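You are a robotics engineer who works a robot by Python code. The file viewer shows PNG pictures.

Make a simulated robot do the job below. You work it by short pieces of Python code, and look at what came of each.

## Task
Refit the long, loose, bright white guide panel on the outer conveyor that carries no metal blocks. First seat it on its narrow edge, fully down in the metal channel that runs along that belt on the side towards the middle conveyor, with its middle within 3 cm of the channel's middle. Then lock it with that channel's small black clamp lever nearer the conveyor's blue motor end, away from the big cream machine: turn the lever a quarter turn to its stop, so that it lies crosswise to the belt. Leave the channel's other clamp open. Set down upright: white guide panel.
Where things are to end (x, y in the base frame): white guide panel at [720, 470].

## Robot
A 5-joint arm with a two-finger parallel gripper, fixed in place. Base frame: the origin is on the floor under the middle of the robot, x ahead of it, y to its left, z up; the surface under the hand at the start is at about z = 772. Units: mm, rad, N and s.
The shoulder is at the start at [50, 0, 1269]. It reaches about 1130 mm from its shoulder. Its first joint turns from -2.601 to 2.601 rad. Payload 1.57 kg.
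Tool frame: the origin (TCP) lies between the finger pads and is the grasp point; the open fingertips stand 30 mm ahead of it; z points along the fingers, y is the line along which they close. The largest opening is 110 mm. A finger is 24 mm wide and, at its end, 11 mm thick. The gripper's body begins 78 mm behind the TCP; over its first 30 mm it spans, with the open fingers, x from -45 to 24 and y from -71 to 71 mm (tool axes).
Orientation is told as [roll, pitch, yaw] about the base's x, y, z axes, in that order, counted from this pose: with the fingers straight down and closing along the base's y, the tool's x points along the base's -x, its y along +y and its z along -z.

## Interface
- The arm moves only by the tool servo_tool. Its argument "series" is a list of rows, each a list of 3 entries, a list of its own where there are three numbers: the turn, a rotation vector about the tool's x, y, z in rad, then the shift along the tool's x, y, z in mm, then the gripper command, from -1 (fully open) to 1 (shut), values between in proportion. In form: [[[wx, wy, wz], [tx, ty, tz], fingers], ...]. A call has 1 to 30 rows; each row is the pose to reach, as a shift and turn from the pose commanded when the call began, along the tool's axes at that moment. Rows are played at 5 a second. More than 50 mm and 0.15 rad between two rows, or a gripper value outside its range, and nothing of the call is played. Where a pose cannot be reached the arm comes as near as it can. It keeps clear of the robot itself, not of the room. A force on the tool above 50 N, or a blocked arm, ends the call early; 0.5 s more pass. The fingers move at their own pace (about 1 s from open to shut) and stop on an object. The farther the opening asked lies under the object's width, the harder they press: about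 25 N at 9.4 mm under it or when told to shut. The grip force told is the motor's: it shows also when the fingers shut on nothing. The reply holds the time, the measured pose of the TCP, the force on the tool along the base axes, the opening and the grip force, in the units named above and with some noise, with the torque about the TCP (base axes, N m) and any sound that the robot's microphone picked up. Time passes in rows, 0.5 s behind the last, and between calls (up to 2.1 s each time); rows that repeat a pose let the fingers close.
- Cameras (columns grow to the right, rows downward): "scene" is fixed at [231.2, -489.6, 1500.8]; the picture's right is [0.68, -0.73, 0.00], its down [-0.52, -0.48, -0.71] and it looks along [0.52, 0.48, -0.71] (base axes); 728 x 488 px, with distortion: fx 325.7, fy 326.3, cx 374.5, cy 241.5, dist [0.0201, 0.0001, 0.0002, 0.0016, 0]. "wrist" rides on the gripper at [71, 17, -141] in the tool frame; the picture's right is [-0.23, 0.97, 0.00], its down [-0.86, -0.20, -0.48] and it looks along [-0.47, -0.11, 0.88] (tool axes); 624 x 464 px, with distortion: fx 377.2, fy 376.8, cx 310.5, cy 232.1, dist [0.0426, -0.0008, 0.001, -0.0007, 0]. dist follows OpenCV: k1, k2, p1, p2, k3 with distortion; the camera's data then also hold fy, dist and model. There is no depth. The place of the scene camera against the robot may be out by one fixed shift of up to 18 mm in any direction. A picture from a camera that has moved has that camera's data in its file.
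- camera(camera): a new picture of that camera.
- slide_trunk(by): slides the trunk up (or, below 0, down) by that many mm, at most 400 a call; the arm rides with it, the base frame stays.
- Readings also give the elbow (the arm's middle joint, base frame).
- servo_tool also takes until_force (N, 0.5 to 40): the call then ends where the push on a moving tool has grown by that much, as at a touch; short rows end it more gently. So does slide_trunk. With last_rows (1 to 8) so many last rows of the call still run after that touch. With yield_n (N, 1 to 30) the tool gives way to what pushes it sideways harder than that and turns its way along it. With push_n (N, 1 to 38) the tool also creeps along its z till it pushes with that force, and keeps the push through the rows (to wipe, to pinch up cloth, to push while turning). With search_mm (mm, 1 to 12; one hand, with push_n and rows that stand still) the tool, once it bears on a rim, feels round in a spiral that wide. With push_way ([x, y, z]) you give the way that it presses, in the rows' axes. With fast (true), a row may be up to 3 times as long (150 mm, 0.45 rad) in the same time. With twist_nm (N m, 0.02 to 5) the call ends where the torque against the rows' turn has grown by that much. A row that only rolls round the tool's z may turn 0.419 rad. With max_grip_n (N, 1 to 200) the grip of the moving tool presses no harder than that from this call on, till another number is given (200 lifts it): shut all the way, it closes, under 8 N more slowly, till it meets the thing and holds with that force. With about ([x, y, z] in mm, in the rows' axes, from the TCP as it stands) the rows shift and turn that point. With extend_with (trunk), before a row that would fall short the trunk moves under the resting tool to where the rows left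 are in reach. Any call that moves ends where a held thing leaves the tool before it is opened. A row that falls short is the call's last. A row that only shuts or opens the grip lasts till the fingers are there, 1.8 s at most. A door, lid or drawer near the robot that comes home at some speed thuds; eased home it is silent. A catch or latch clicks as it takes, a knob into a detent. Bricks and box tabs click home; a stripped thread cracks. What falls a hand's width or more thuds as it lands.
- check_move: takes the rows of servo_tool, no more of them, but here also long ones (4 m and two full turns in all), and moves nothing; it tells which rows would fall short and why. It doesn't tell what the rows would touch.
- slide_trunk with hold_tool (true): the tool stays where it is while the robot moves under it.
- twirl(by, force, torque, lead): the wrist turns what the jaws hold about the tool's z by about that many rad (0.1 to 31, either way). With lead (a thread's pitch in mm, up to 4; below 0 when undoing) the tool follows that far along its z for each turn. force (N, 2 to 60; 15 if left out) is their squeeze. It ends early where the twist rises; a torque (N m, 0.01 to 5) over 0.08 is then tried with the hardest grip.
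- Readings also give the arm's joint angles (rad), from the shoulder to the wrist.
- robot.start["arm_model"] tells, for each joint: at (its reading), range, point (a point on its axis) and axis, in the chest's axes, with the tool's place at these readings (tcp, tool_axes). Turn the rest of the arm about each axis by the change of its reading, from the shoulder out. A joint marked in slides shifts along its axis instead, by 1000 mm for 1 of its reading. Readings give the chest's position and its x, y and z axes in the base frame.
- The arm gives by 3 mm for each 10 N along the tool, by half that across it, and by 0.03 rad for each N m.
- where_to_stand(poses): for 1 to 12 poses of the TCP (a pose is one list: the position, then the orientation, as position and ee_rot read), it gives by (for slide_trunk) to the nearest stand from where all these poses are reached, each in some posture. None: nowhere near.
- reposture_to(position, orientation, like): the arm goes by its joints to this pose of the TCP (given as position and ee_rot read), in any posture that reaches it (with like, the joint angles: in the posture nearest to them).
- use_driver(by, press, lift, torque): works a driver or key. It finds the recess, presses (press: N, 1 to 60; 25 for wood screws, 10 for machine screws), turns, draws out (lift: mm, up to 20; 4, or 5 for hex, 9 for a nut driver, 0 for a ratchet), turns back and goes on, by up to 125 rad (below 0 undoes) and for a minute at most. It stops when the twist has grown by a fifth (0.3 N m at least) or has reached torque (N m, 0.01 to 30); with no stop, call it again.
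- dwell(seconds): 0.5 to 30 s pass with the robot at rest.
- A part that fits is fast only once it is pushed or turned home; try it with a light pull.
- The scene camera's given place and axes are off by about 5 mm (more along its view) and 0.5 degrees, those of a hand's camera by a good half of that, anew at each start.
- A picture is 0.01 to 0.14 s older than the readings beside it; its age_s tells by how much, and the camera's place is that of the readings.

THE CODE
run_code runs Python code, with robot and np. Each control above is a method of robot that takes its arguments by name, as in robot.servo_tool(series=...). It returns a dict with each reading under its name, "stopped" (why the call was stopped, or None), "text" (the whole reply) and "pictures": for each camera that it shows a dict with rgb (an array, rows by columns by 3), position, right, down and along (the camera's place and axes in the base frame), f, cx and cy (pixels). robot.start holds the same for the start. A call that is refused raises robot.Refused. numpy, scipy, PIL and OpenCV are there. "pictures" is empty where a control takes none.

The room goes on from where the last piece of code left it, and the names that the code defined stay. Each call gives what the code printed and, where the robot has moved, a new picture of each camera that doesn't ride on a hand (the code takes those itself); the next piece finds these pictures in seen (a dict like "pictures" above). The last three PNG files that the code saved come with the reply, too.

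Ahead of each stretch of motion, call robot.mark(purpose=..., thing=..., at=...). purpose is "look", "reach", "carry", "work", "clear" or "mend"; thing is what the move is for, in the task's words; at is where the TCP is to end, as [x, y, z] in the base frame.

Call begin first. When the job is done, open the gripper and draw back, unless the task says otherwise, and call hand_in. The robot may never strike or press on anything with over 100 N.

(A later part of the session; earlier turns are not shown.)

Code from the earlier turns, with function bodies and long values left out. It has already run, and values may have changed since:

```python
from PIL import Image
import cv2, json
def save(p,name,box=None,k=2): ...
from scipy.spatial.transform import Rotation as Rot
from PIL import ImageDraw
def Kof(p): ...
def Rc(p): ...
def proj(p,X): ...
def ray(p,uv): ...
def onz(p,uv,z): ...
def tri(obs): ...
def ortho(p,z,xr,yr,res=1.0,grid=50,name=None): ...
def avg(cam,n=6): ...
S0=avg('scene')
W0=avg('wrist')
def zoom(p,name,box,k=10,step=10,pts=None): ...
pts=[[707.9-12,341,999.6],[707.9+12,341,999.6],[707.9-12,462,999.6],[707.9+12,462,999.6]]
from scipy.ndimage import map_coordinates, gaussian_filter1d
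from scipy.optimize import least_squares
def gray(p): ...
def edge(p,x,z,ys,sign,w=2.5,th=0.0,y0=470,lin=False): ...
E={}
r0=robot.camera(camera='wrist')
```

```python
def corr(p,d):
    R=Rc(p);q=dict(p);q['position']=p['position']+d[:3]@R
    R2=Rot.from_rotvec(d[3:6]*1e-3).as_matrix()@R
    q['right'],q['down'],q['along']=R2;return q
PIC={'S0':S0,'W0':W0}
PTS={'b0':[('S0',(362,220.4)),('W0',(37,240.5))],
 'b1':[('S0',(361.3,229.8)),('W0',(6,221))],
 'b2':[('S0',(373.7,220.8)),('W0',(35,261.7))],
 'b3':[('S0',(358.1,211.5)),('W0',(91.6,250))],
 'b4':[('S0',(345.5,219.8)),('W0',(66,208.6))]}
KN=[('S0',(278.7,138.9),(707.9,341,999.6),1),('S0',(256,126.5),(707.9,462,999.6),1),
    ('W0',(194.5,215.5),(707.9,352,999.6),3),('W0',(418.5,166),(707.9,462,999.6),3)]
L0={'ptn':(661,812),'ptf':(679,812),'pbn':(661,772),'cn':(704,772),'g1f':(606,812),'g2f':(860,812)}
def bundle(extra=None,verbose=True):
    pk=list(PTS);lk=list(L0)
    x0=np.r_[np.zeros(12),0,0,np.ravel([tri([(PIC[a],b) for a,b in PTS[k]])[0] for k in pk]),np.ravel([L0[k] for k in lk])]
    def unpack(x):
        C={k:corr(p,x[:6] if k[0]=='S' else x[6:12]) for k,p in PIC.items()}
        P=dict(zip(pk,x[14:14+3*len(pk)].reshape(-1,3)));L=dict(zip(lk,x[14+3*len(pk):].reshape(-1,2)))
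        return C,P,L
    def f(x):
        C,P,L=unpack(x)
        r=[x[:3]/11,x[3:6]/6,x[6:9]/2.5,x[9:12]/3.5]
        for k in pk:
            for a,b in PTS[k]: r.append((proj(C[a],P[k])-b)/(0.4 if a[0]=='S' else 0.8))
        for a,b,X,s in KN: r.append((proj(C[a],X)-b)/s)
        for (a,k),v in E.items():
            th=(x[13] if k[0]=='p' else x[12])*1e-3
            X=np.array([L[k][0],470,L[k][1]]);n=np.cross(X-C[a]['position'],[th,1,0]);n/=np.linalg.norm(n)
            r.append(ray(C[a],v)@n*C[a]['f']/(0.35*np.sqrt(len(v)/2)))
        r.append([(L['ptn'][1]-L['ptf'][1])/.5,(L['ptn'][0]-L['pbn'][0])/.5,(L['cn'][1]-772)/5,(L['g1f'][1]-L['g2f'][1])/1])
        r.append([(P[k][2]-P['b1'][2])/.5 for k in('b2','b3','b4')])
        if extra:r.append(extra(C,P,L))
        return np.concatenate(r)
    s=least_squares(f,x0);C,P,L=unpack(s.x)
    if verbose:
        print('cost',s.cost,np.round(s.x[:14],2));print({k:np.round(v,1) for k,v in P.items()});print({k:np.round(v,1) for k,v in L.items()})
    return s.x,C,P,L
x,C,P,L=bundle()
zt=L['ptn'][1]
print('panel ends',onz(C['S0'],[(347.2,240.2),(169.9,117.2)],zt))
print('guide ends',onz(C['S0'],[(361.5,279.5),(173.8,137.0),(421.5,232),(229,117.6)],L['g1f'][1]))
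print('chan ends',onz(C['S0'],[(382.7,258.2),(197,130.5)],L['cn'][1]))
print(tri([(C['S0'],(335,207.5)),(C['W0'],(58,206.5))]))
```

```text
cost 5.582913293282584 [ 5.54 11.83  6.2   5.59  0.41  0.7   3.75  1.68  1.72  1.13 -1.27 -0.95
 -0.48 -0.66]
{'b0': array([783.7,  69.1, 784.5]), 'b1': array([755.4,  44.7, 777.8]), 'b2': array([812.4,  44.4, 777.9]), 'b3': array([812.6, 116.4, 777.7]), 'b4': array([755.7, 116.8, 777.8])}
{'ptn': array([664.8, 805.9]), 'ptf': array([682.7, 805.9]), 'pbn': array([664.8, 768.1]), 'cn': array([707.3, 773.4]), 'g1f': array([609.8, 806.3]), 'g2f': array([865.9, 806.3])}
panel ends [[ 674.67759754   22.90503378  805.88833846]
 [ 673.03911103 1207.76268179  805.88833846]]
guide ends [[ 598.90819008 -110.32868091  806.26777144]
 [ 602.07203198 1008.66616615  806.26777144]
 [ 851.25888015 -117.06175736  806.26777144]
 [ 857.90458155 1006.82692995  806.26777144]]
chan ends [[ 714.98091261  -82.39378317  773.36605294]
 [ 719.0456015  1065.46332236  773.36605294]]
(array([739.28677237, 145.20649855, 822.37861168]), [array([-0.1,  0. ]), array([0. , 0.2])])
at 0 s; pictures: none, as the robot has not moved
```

```python
for i in range(4):
    p=robot.camera(camera='wrist')['pictures']['wrist'];print(p['position'],p['right'],p['along'])
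R00=np.diag([-1.,1,-1])
def Rt(rpy): return Rot.from_euler('xyz',rpy).as_matrix()@R00
def gcmd(w): return float(np.clip(1-2*w/110,-1,1))
def rows_to(dp,dyaw,yaw0,g0,g1,n=None,hold=0):
    R=Rt([0,0,yaw0]);t=R.T@np.array(dp,float);w=R.T@np.array([0,0,dyaw])
    if n is None:n=int(max(2,np.ceil(1.55*max(np.linalg.norm(t)/45,abs(dyaw)/.145))))
    rows=[]
    for i in range(1,n+1):
        u=i/n;s=u*u*(3-2*u);rows.append([list(map(float,w*s)),list(map(float,t*s)),float(g0+(g1-g0)*min(1,u*1.3))])
    return rows+[rows[-1]]*hold
rows=rows_to([673.7-707.8,608-407.2,0],np.pi/2,0,-1,gcmd(46))
print(len(rows),robot.check_move(series=rows)['text'])
print(robot.where_to_stand(poses=[[674,608,808,0,0,1.571],[720,470,808,0,0,1.571],[739,150,808,0,0,1.571],[739,150,808,0,0,0],[739,150,808,0,0,3.14]])['text'])
ortho(C['W0'],772,(650,750),(480,620),0.1,10,'a.png')
ortho(C['S0'],806,(570,780),(700,1300),0.4,50,'b.png')
ortho(C['S0'],770,(570,800),(-200,200),0.3,50,'c.png')
```

```text
[ 635.7  422.6 1171.8] [0.2273 0.9738 0.0014] [ 0.4674 -0.1078 -0.8775]
[ 635.7  422.6 1171.8] [0.2273 0.9738 0.0014] [ 0.4674 -0.1078 -0.8775]
[ 635.7  422.6 1171.8] [0.2273 0.9738 0.0014] [ 0.4674 -0.1078 -0.8775]
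[ 635.7  422.6 1171.8] [0.2273 0.9738 0.0014] [ 0.4674 -0.1078 -0.8775]
17 every row is in reach
by: None
at 0 s; pictures: scene, a.png, b.png, c.png
```

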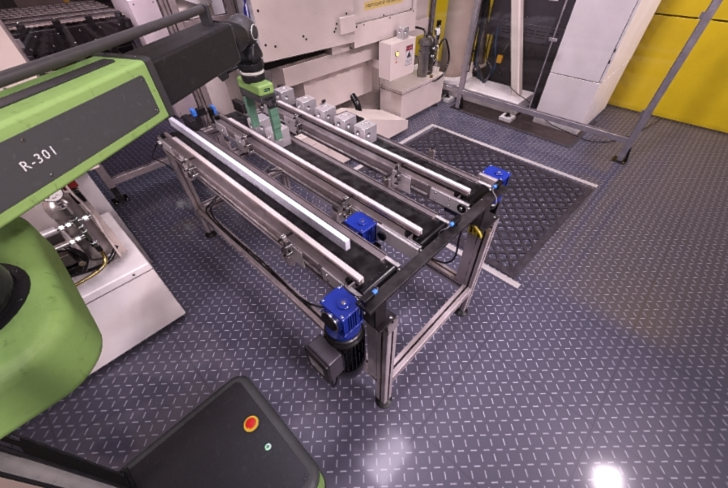

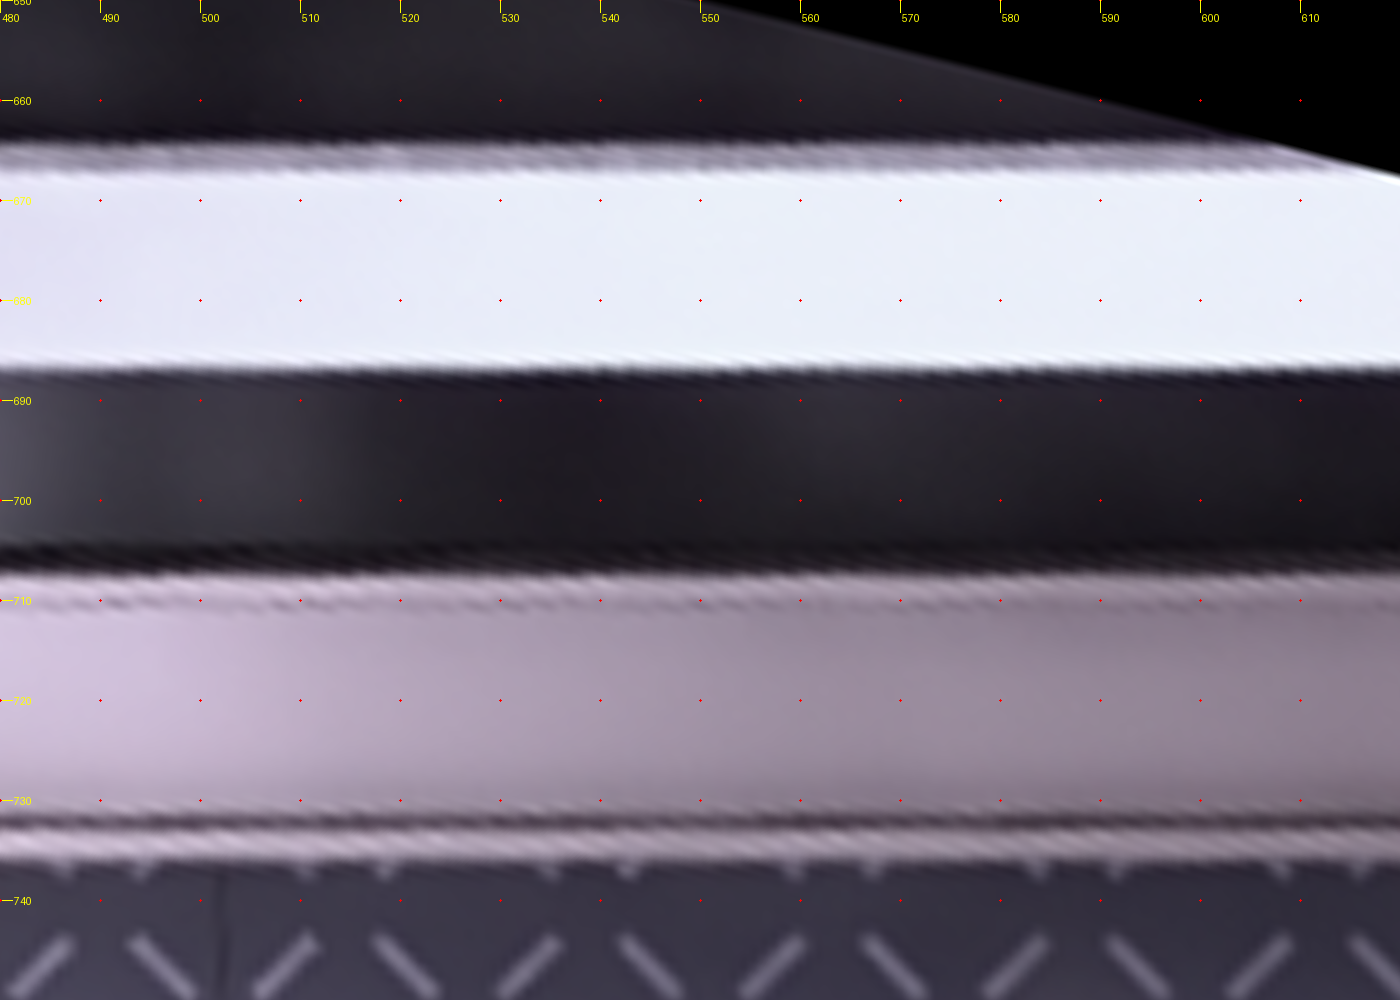

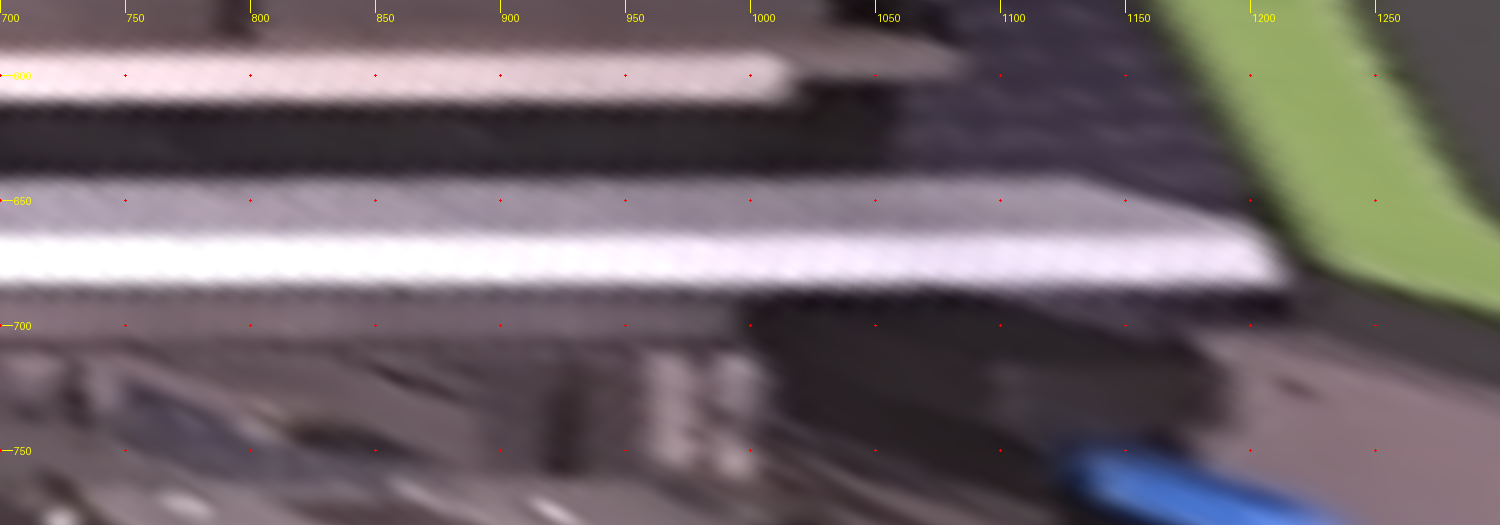

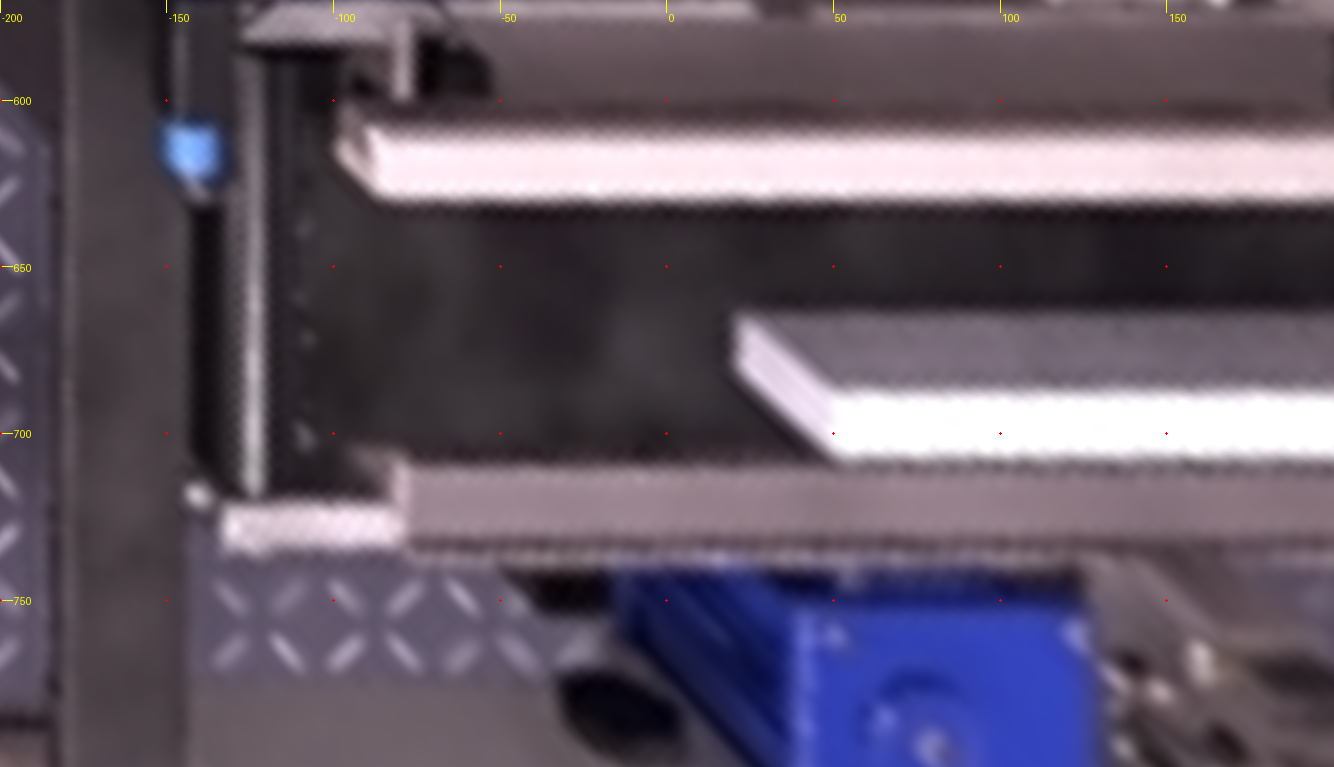

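```python
for q in [[674,620,808,0,0,1.571],[720,470,808,0,0,1.571],[739,150,840,0,0,1.571],[739,150,840,0,0,0],[739,150,840,0,0,3.14]]:
    print(q,robot.where_to_stand(poses=[q])['text'])
robot.mark(purpose='reach',thing='white guide panel',at=[674,615,808])
cmd=np.array([707.8,407.2,1030.]);yaw=0.
def go(xy,y1,g0,g1,n=None,hold=1,**kw):
    global cmd,yaw
    dp=[xy[0]-cmd[0],xy[1]-cmd[1],0]
    r=robot.servo_tool(series=rows_to(dp,y1-yaw,yaw,g0,g1,n,hold),**kw)
    cmd=cmd+dp;yaw=y1;print(r['text']);return r
r1=go((673.7,615),np.pi/2,-1,gcmd(46))
W1=avg('wrist');S1=avg('scene')
save(W1,'a.png',None,2)
ortho(corr(W1,x[6:12]),772,(450,1000),(480,950),0.4,50,'b.png')
zoom(S1,'c.png',(150,60,300,190),9)
```

```text
[674, 620, 808, 0, 0, 1.571] by: None
[720, 470, 808, 0, 0, 1.571] by: None
[739, 150, 840, 0, 0, 1.571] by: None
[739, 150, 840, 0, 0, 0] by: None
[739, 150, 840, 0, 0, 3.14] by: None
time: 3.9
position: [673.2, 616.0, 1030.5]
ee_rot: [0.003, 0.003, 1.574]
force: [-0.5, 0.0, -0.4]
torque: [0.01, -0.01, -0.01]
grip_width: 46.1
finger_force: 0.0
joint angles: [-0.778, 0.0, 0.0, 0.356, 0.0, -1.573, -0.794]
elbow: [603.8, 547.4, 1270.0]
joints allow a turn about the tool's z of: [3.665, -2.094]
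trunk travel left (down, up): [-764.0, 206.0]
chest position: [-0.3, 1.1, 1268.1]
chest axes: [[1.0, 0.0, 0.0001], [0.0, 1.0, -0.0001], [-0.0001, 0.0001, 1.0]]
at 4 s; pictures: scene, a.png, b.png, c.png
```

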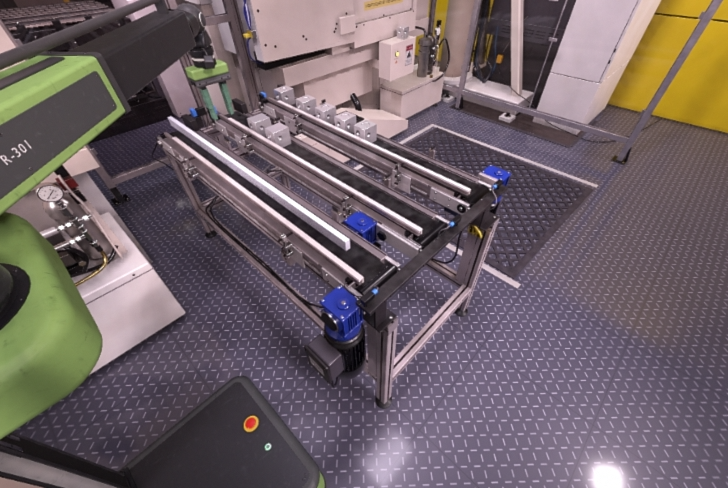

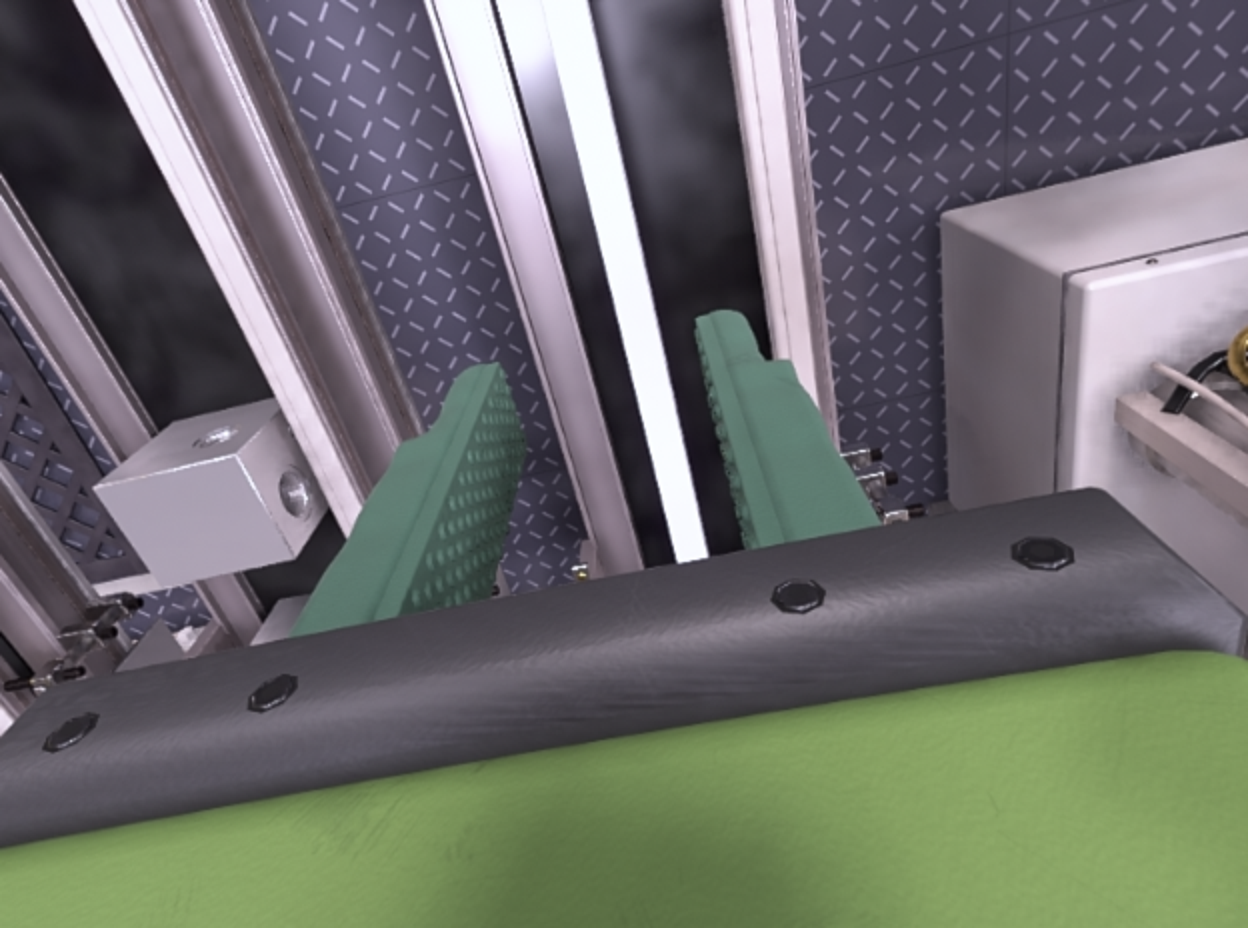

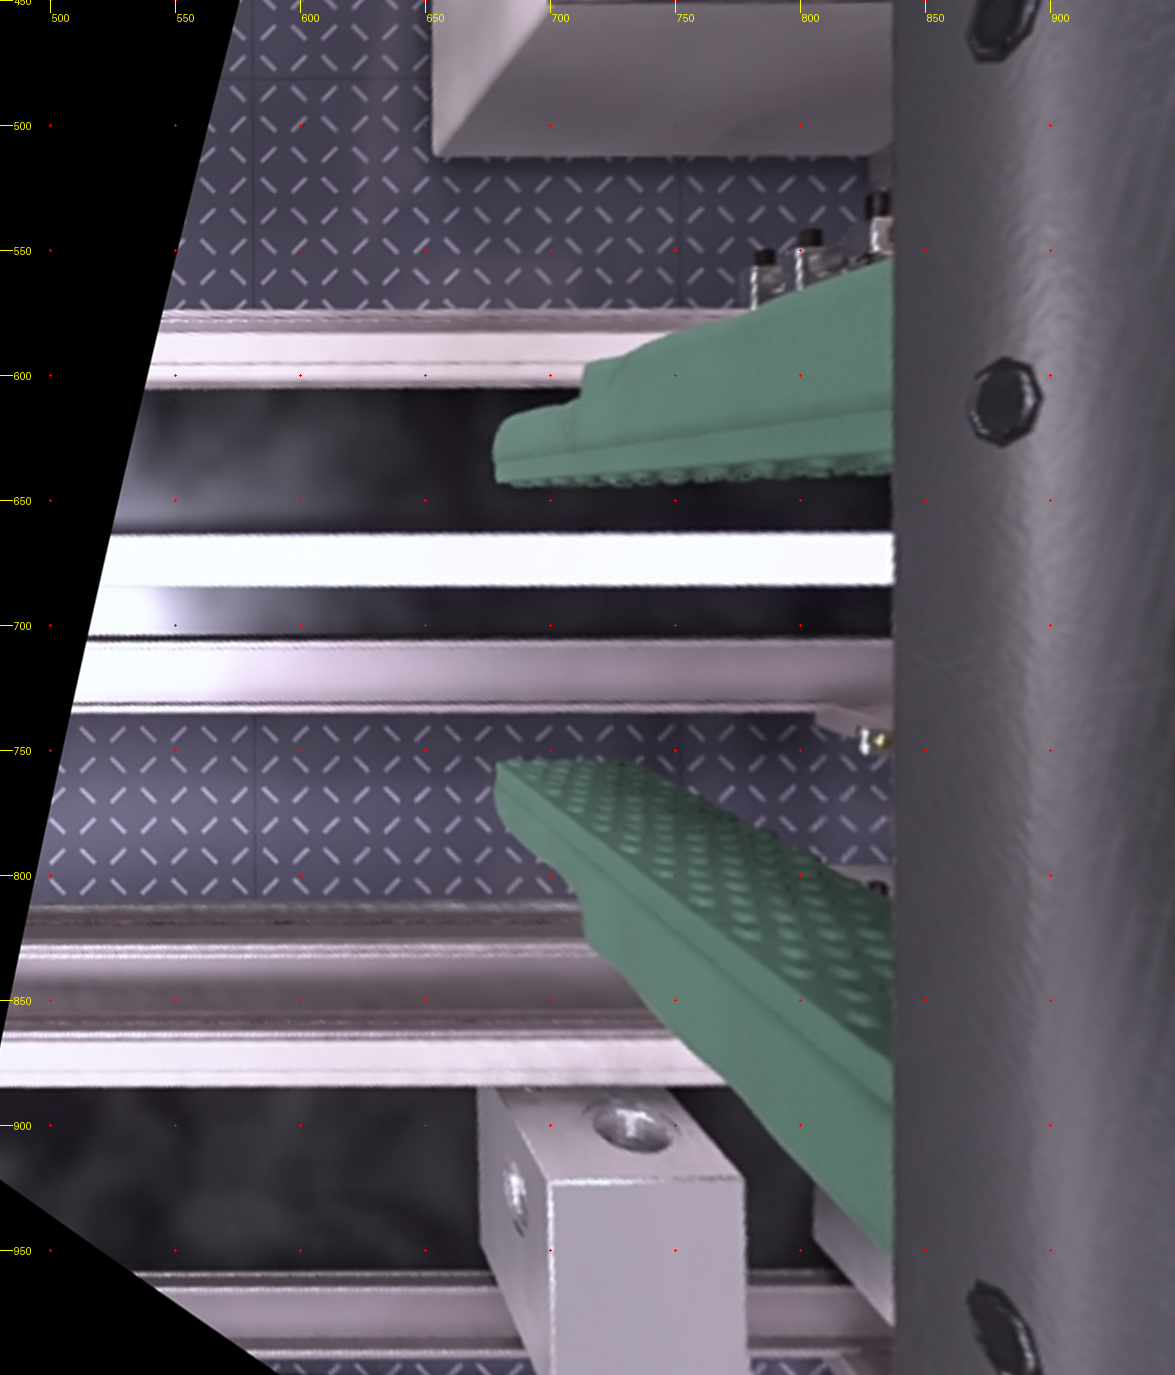

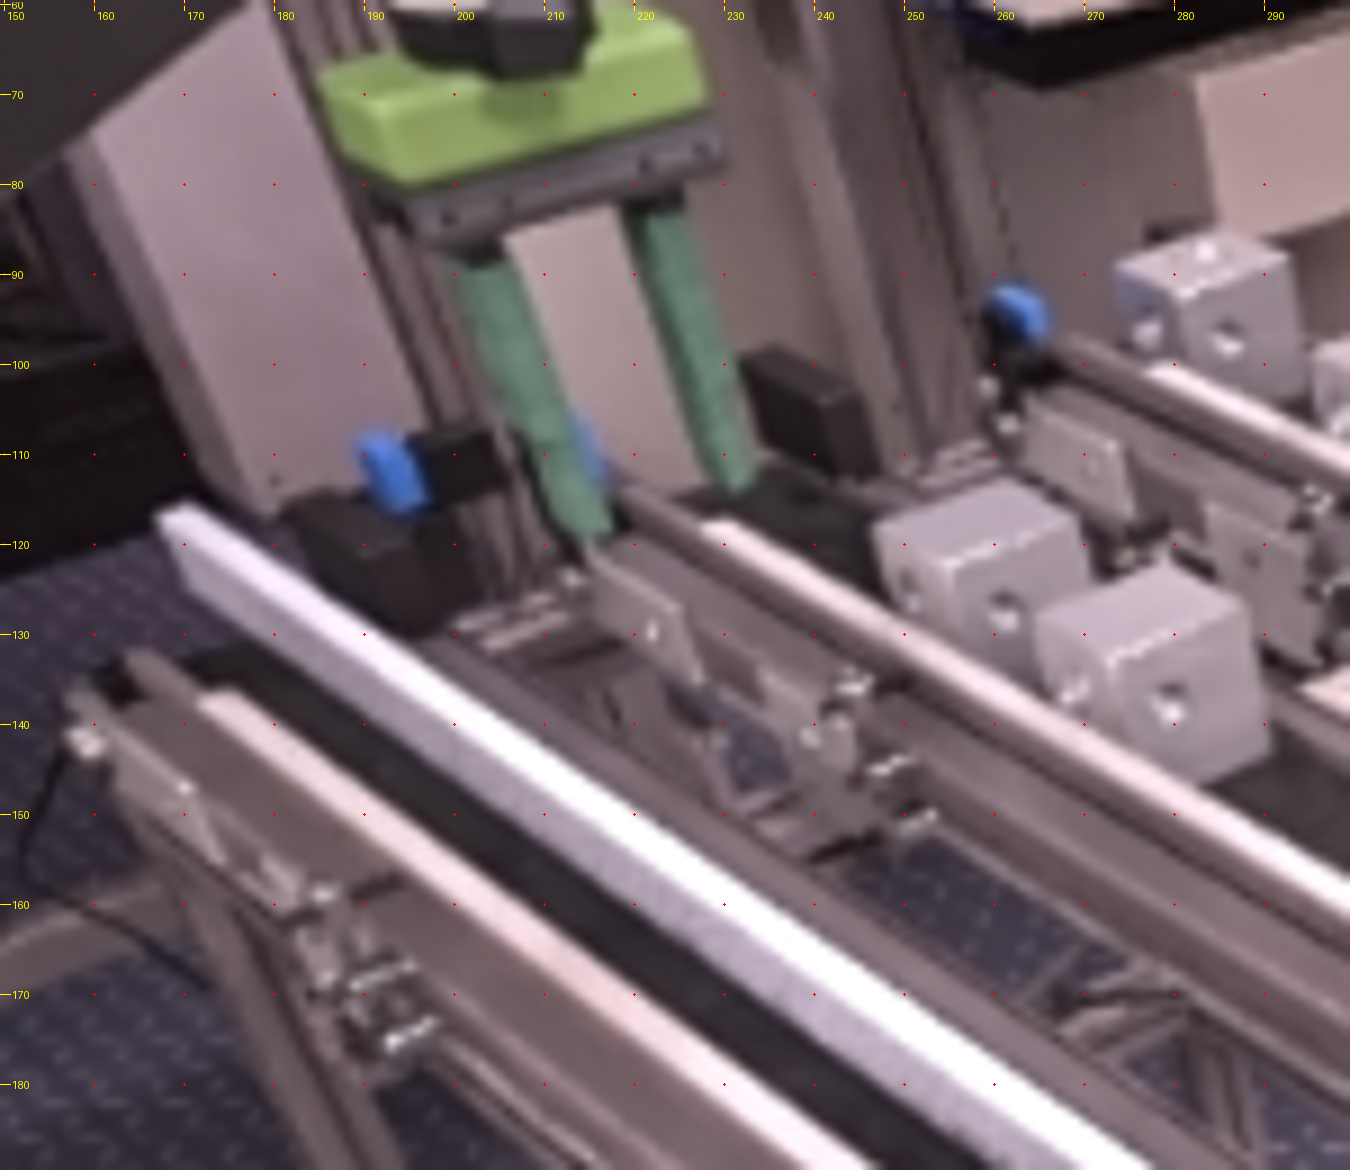

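```python
zoom(W1,'a.png',(35,190,175,305),9)
A=ortho(corr(W0,x[6:12]),0,(900,1150),(420,1200),0.6,50);B=ortho(corr(W1,x[6:12]),0,(900,1150),(420,1200),0.6,50)
I=Image.new('RGB',(A.width,A.height*2));I.paste(A,(0,0));I.paste(B,(0,A.height));I.save('b.png')
zoom(S1,'c.png',(200,100,300,160),15)
print({k:v for k,v in W1.items() if k!='rgb'})
```

```text
{'position': array([ 657.7,  543.5, 1172.7]), 'right': array([-0.9744,  0.2249,  0.0012]), 'down': array([0.1984, 0.8568, 0.4758]), 'along': array([ 0.106 ,  0.4639, -0.8795]), 'f': 377.2, 'cx': 310.5, 'cy': 232.1, 'fy': 376.8, 'dist': array([ 0.0426, -0.0008,  0.001 , -0.0007,  0.    ]), 'model': 'radial', 'age_s': 0.021}
at 4 s; pictures: a.png, b.png, c.png
```

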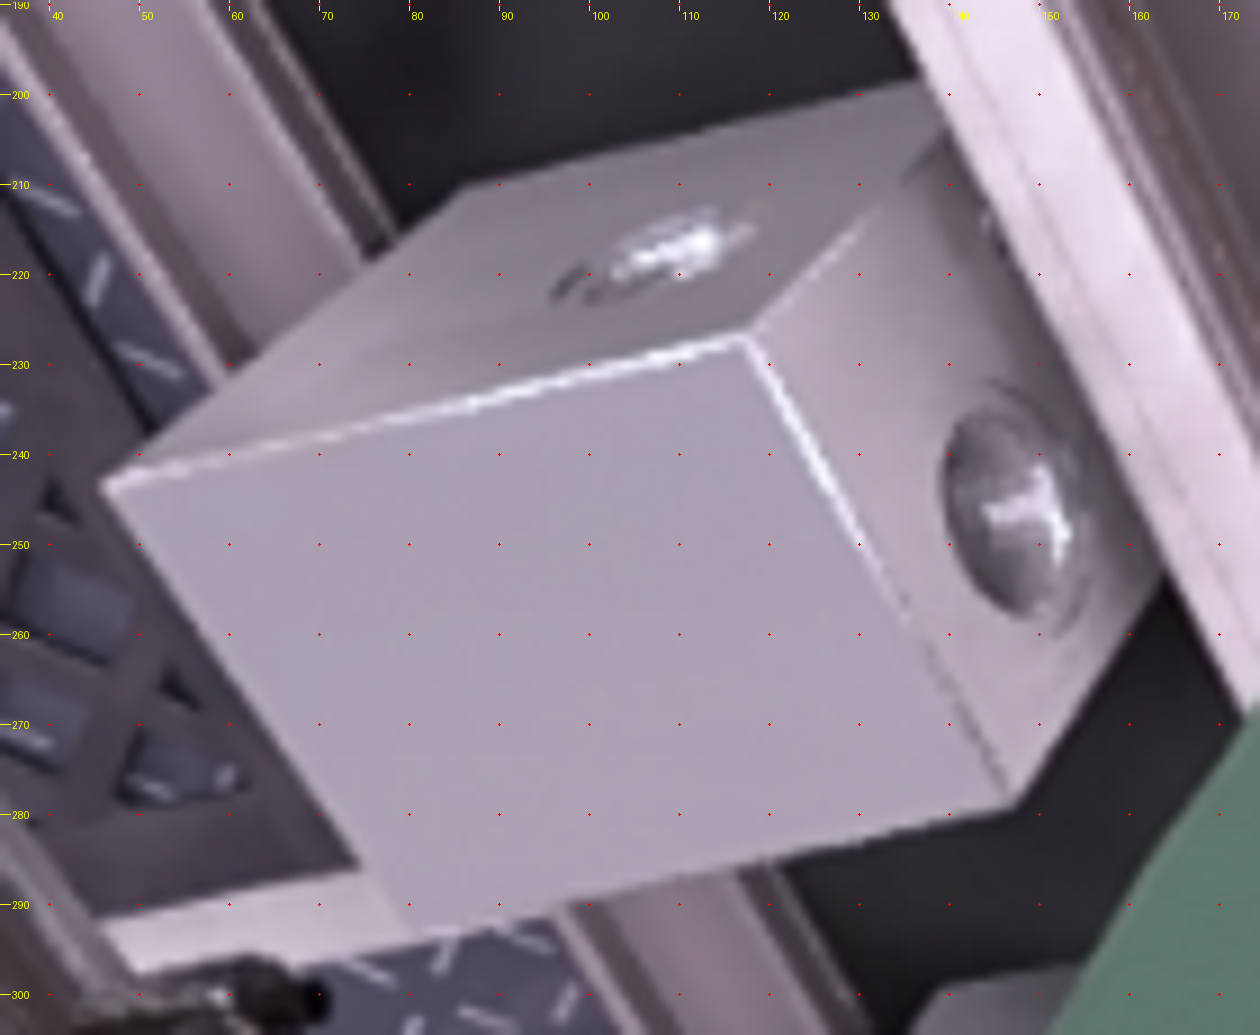

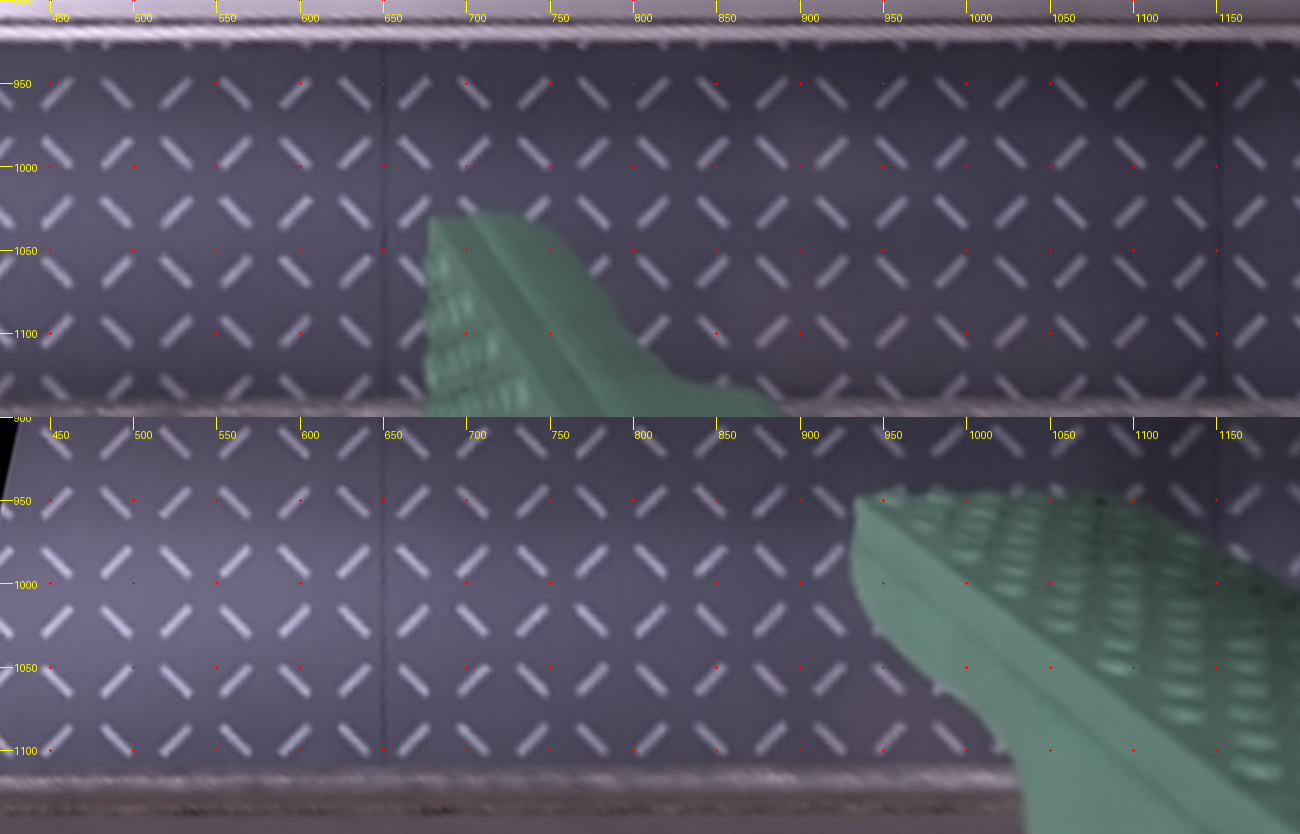

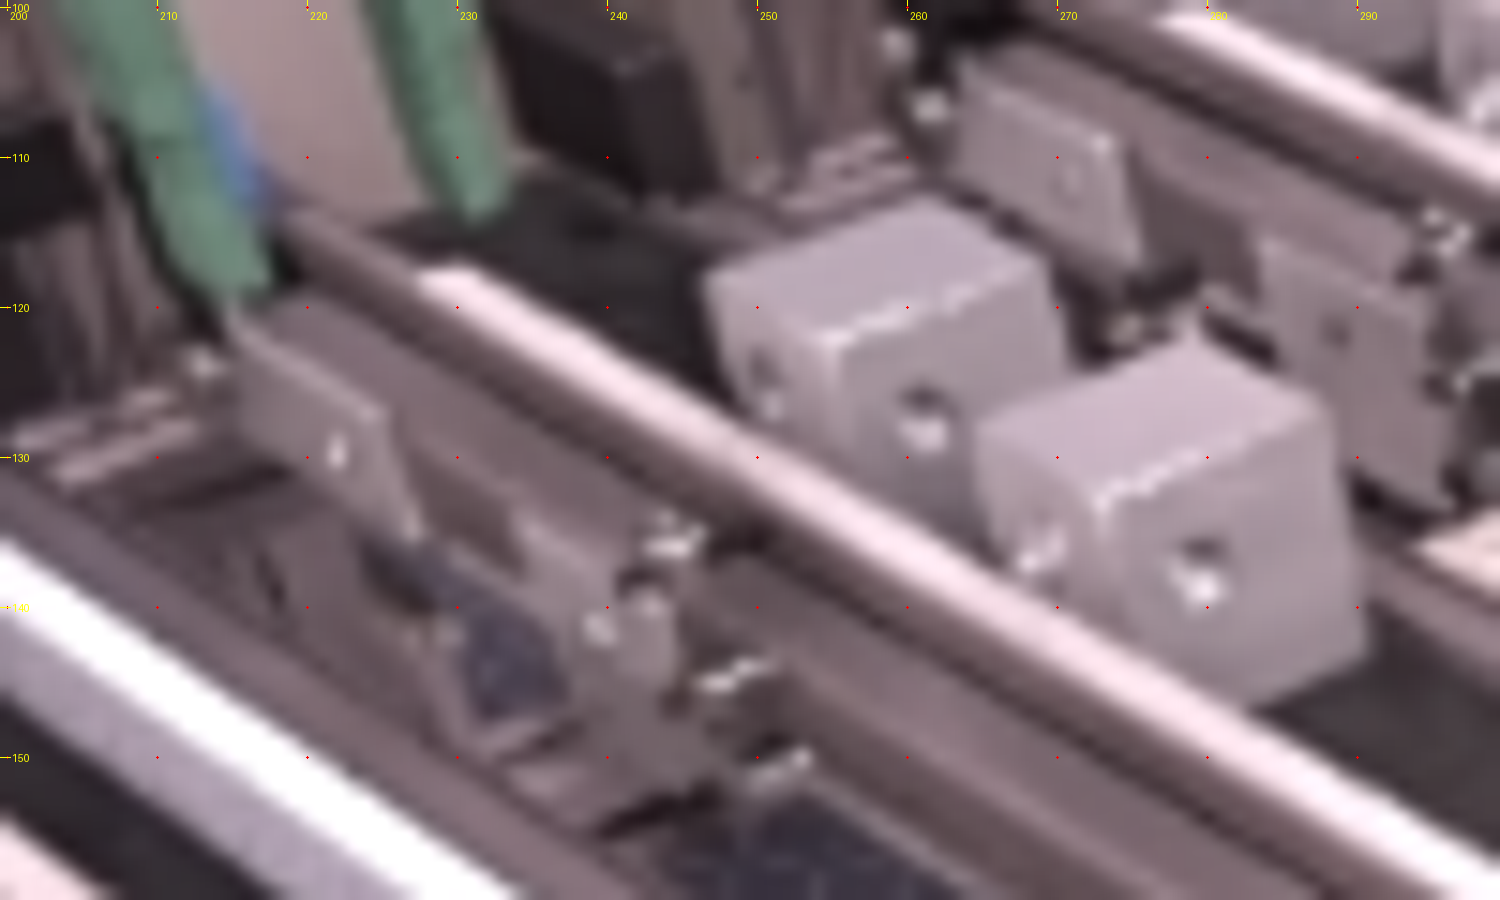

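```python
PT=500/14
def tmpl(res,sgn):
    a=np.arange(-16,16.1,res);X,Y=np.meshgrid(a,a,indexing='ij');u=(X+sgn*Y)/2**.5;v=(X-sgn*Y)/2**.5
    return (np.exp(-v**2/(2*2.5**2))/(1+np.exp((np.abs(u)-11.5)/1.5))).astype(np.float32)
def dashes(p,xr,yr,thr=.85):
    from scipy.ndimage import maximum_filter
    g=np.array(ortho(p,0,xr,yr,1.0,0)).astype(np.float32).mean(2);out=[]
    for sg in(1,-1):
        m=cv2.matchTemplate(g,tmpl(1,sg),cv2.TM_CCOEFF_NORMED)
        for i,j in np.argwhere((m==maximum_filter(m,21))&(m>thr)):
            if 0<i<m.shape[0]-1 and 0<j<m.shape[1]-1:
                gx=(m[i+1,j]-m[i-1,j])/2;gy=(m[i,j+1]-m[i,j-1])/2
                H=np.array([[m[i+1,j]+m[i-1,j]-2*m[i,j],(m[i+1,j+1]+m[i-1,j-1]-m[i+1,j-1]-m[i-1,j+1])/4],[0,m[i,j+1]+m[i,j-1]-2*m[i,j]]]);H[1,0]=H[0,1]
                d=-np.linalg.lstsq(H,[gx,gy],rcond=None)[0]
                if np.abs(d).max()<1.5: out.append([xr[0]+i+16+d[0],yr[0]+j+16+d[1],sg])
    return np.array(out)
D={}
for k,p,xr,yr in[('W0',corr(W0,x[6:12]),(900,1150),(0,1300)),('W1',corr(W1,x[6:12]),(-400,1150),(400,1400)),('S1',corr(S1,x[:6]),(100,1800),(-1000,1500))]:
    d=dashes(p,xr,yr,.8);ij=np.round((d[:,:2]-[954,668])/PT);e=d[:,:2]-[954,668]-ij*PT
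    par=(ij.sum(1)%2*2-1)*d[:,2]
    print(k,len(d),np.round(e.mean(0),1),np.round(e.std(0),1),par.mean(),d.min(0),d.max(0))
    ok=par==np.sign(par.mean())
    D[k]=(proj(p,np.c_[d[ok,:2],np.zeros(ok.sum())]),ij[ok])
```

```text
W0 163 [1.7 0.7] [0.5 0.6] 1.0 [955.16845416  60.02137753  -1.        ] [1.13165735e+03 1.24106138e+03 1.00000000e+00]
W1 255 [-4.  -1.4] [0.8 1.1] 1.0 [-122.81205378  418.22633648   -1.        ] [1.09394374e+03 1.38097451e+03 1.00000000e+00]
S1 1317 [ -7.2 -12. ] [1.3 3.2] 0.9893697798025817 [ 124.85843011 -955.2480409    -1.        ] [1.76782335e+03 1.47663632e+03 1.00000000e+00]
at 4 s; pictures: none, as the robot has not moved
```

```python
PIC={'S0':S0,'W0':W0,'W1':W1,'S1':S1}
TCP={'W0':np.array(robot.start['position']),'W1':np.array(r1['position'])}
PTS.update({'k0':[('S1',(272.9,133.2)),('W1',(117.4,227)),('W0',(616.3,227.7))],
 'k1':[('S1',(287.7,126.8)),('W1',(45.7,243.3))],'k2':[('S1',(264.2,127.8)),('W1',(147.3,279.2))],'k3':[('S1',(279,121.8)),('W1',(81,293.8))]})
KN=KN[:4]+[('S1',(215.4,119.2),(673.2-28.5,616-9,1000.5),1),('S1',(231.6,113.6),(673.2+28.5,616-9,1000.5),1)]
c1=corr(W1,x[6:12])
E['W1','ptf']=edge(c1,684.3,772,np.arange(600,825,15),-1,lin=True)
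E['W1','pbn']=edge(c1,663.3,772,np.arange(600,825,15),1,lin=True)
E['W1','cn']=edge(c1,706,772,np.arange(610,825,15),1)
E['W1','g1f']=edge(c1,605,772,np.arange(560,700,15),-1)
E['W1','g2f']=edge(c1,884.5,772,np.arange(500,660,15),-1)
E['W1','cf']=edge(c1,735,772,np.arange(560,790,15),-1)
E['W0','cf']=edge(W0,732.3,772,np.arange(300,680,25),-1)
L0['cf']=(735,772)
def nuis(p,d,c):
    R=Rot.from_rotvec(d[3:]*1e-3).as_matrix();q=dict(p);q['position']=R@(p['position']-c)+c+d[:3]
    for k in('right','down','along'):q[k]=R@p[k]
    return q
def bundle(extra=None,verbose=True):
    pk=list(PTS);lk=list(L0);wk=[k for k in PIC if k[0]=='W']
    n0=18+6*len(wk)
    x0=np.r_[np.zeros(n0),np.ravel([tri([(PIC[a],b) for a,b in PTS[k]])[0] for k in pk]),np.ravel([L0[k] for k in lk])]
    def unpack(x):
        C0={k:corr(p,x[:6] if k[0]=='S' else x[6:12]) for k,p in PIC.items()};C=dict(C0)
        for i,k in enumerate(wk):C[k]=nuis(C0[k],x[18+6*i:24+6*i],TCP[k])
        P=dict(zip(pk,x[n0:n0+3*len(pk)].reshape(-1,3)));L=dict(zip(lk,x[n0+3*len(pk):].reshape(-1,2)))
        return C,P,L,C0
    def f(x):
        C,P,L,C0=unpack(x)
        r=[x[:3]/11,x[3:6]/6,x[6:9]/2.5,x[9:12]/3.5,[x[17]/5],(x[18:n0].reshape(-1,6)/[.5,.5,.5,2,2,2]).ravel()]
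        for k in pk:
            for a,b in PTS[k]: r.append((proj(C[a],P[k])-b)/(0.3 if a[0]=='S' else 0.6))
        for a,b,X,s in KN: r.append((proj(C0[a],X)-b)/s)
        for (a,k),v in E.items():
            th=(x[13] if k[0]=='p' else x[12])*1e-3
            X=np.array([L[k][0],470,L[k][1]]);n=np.cross(X-C[a]['position'],[th,1,0]);n/=np.linalg.norm(n)
            e=ray(C[a],v)@n*C[a]['f'];r.append((e-e.mean())/.25);r.append([e.mean()/.4])
        t=x[16]*1e-3;Rz=np.array([[np.cos(t),-np.sin(t)],[np.sin(t),np.cos(t)]])
        for a,(uv,ij) in D.items():
            X=np.c_[(ij*PT*(1+x[17]*1e-3))@Rz.T+[954,668]+x[14:16],np.zeros(len(ij))]
            e=(proj(C[a],X)-uv).ravel();r.append(np.arcsinh(e/.4)*.4/(0.15*np.sqrt(len(ij)/20)))
        r.append([(L['ptn'][1]-L['ptf'][1])/.5,(L['ptn'][0]-L['pbn'][0])/.5,(L['cn'][1]-772)/8,(L['cn'][1]-L['cf'][1])/2,(L['g1f'][1]-L['g2f'][1])/1])
        r.append([(P[k][2]-P['b1'][2])/.5 for k in('b2','b3','b4')]+[(P[k][2]-P['k0'][2])/.5 for k in('k1','k2','k3')])
        if extra:r.append(extra(C,P,L))
        return np.concatenate(r)
    s=least_squares(f,x0);C,P,L,_=unpack(s.x)
    if verbose:
        print('cost',s.cost,np.round(s.x[:18],2),'\n',np.round(s.x[18:n0].reshape(-1,6),2));print({k:np.round(v,1) for k,v in P.items()});print({k:np.round(v,1) for k,v in L.items()})
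    return s.x,C,P,L
def prune():
    t=x[16]*1e-3;Rz=np.array([[np.cos(t),-np.sin(t)],[np.sin(t),np.cos(t)]])
    for a,(uv,ij) in D.items():
        X=np.c_[(ij*PT*(1+x[17]*1e-3))@Rz.T+[954,668]+x[14:16],np.zeros(len(ij))];e=np.linalg.norm(proj(C[a],X)-uv,axis=1);D[a]=(uv[e<.7],ij[e<.7]);print(a,np.median(e),(e>.7).sum())
np.set_printoptions(suppress=True,linewidth=160)
x,C,P,L=bundle(verbose=False);prune();x,C,P,L=bundle()
zt=L['ptn'][1]
print('panel ends',onz(C['S0'],[(347.2,240.2),(168.7,116.4)],zt))
print('chan ends',onz(C['S0'],[(382.7,258.2),(197,130.5)],L['cn'][1]))
print(tri([(C['S0'],(335,207.5)),(C['W0'],(58,206.5))]))
ortho(C['S1'],zt,(570,780),(700,1300),0.4,50,'a.png')
ortho(C['S1'],L['cn'][1],(570,780),(700,1300),0.4,50,'b.png')
ortho(C['S1'],L['cn'][1],(570,800),(-200,200),0.3,50,'c.png')
```

```text
W0 0.10606796113822622 3
W1 0.10094133237672609 5
S1 0.13264913425795624 8
cost 58.61988792890502 [ 5.17 16.2  14.26 -1.9   2.12  3.12  4.36  2.    1.29  0.89  1.31 -0.87 -0.06 -0.5   0.47 -1.31  0.26  0.37] 
 [[ 0.07  0.    0.04  0.44  0.58  0.79]
 [-0.05  0.    0.04  0.49 -1.19 -1.45]]
{'b0': array([782.6,  70.9, 787.9]), 'b1': array([754.5,  46.5, 781.3]), 'b2': array([811.1,  46.4, 781.4]), 'b3': array([811.3, 118. , 781.1]), 'b4': array([754.9, 118.3, 781.2]), 'k0': array([874.9, 671.8, 845.3]), 'k1': array([950.1, 672.6, 845.3]), 'k2': array([874. , 735.6, 845.3]), 'k3': array([949.2, 737. , 845.3])}
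{'ptn': array([664.5, 808.3]), 'ptf': array([682.1, 808.3]), 'pbn': array([664.6, 771.5]), 'cn': array([706.3, 777.7]), 'g1f': array([610. , 809.5]), 'g2f': array([863.9, 809.7]), 'cf': array([734.3, 777.7])}
panel ends [[ 674.75626607   24.70779077  808.25643705]
 [ 673.15132999 1225.25526027  808.25643705]]
chan ends [[ 713.89864331  -80.481042    777.65372463]
 [ 718.3033812  1065.9049405   777.65372463]]
(array([738.60172503, 146.41826524, 825.119089  ]), [array([-0.1,  0.1]), array([0. , 0.3])])
at 4 s; pictures: a.png, b.png, c.png
```

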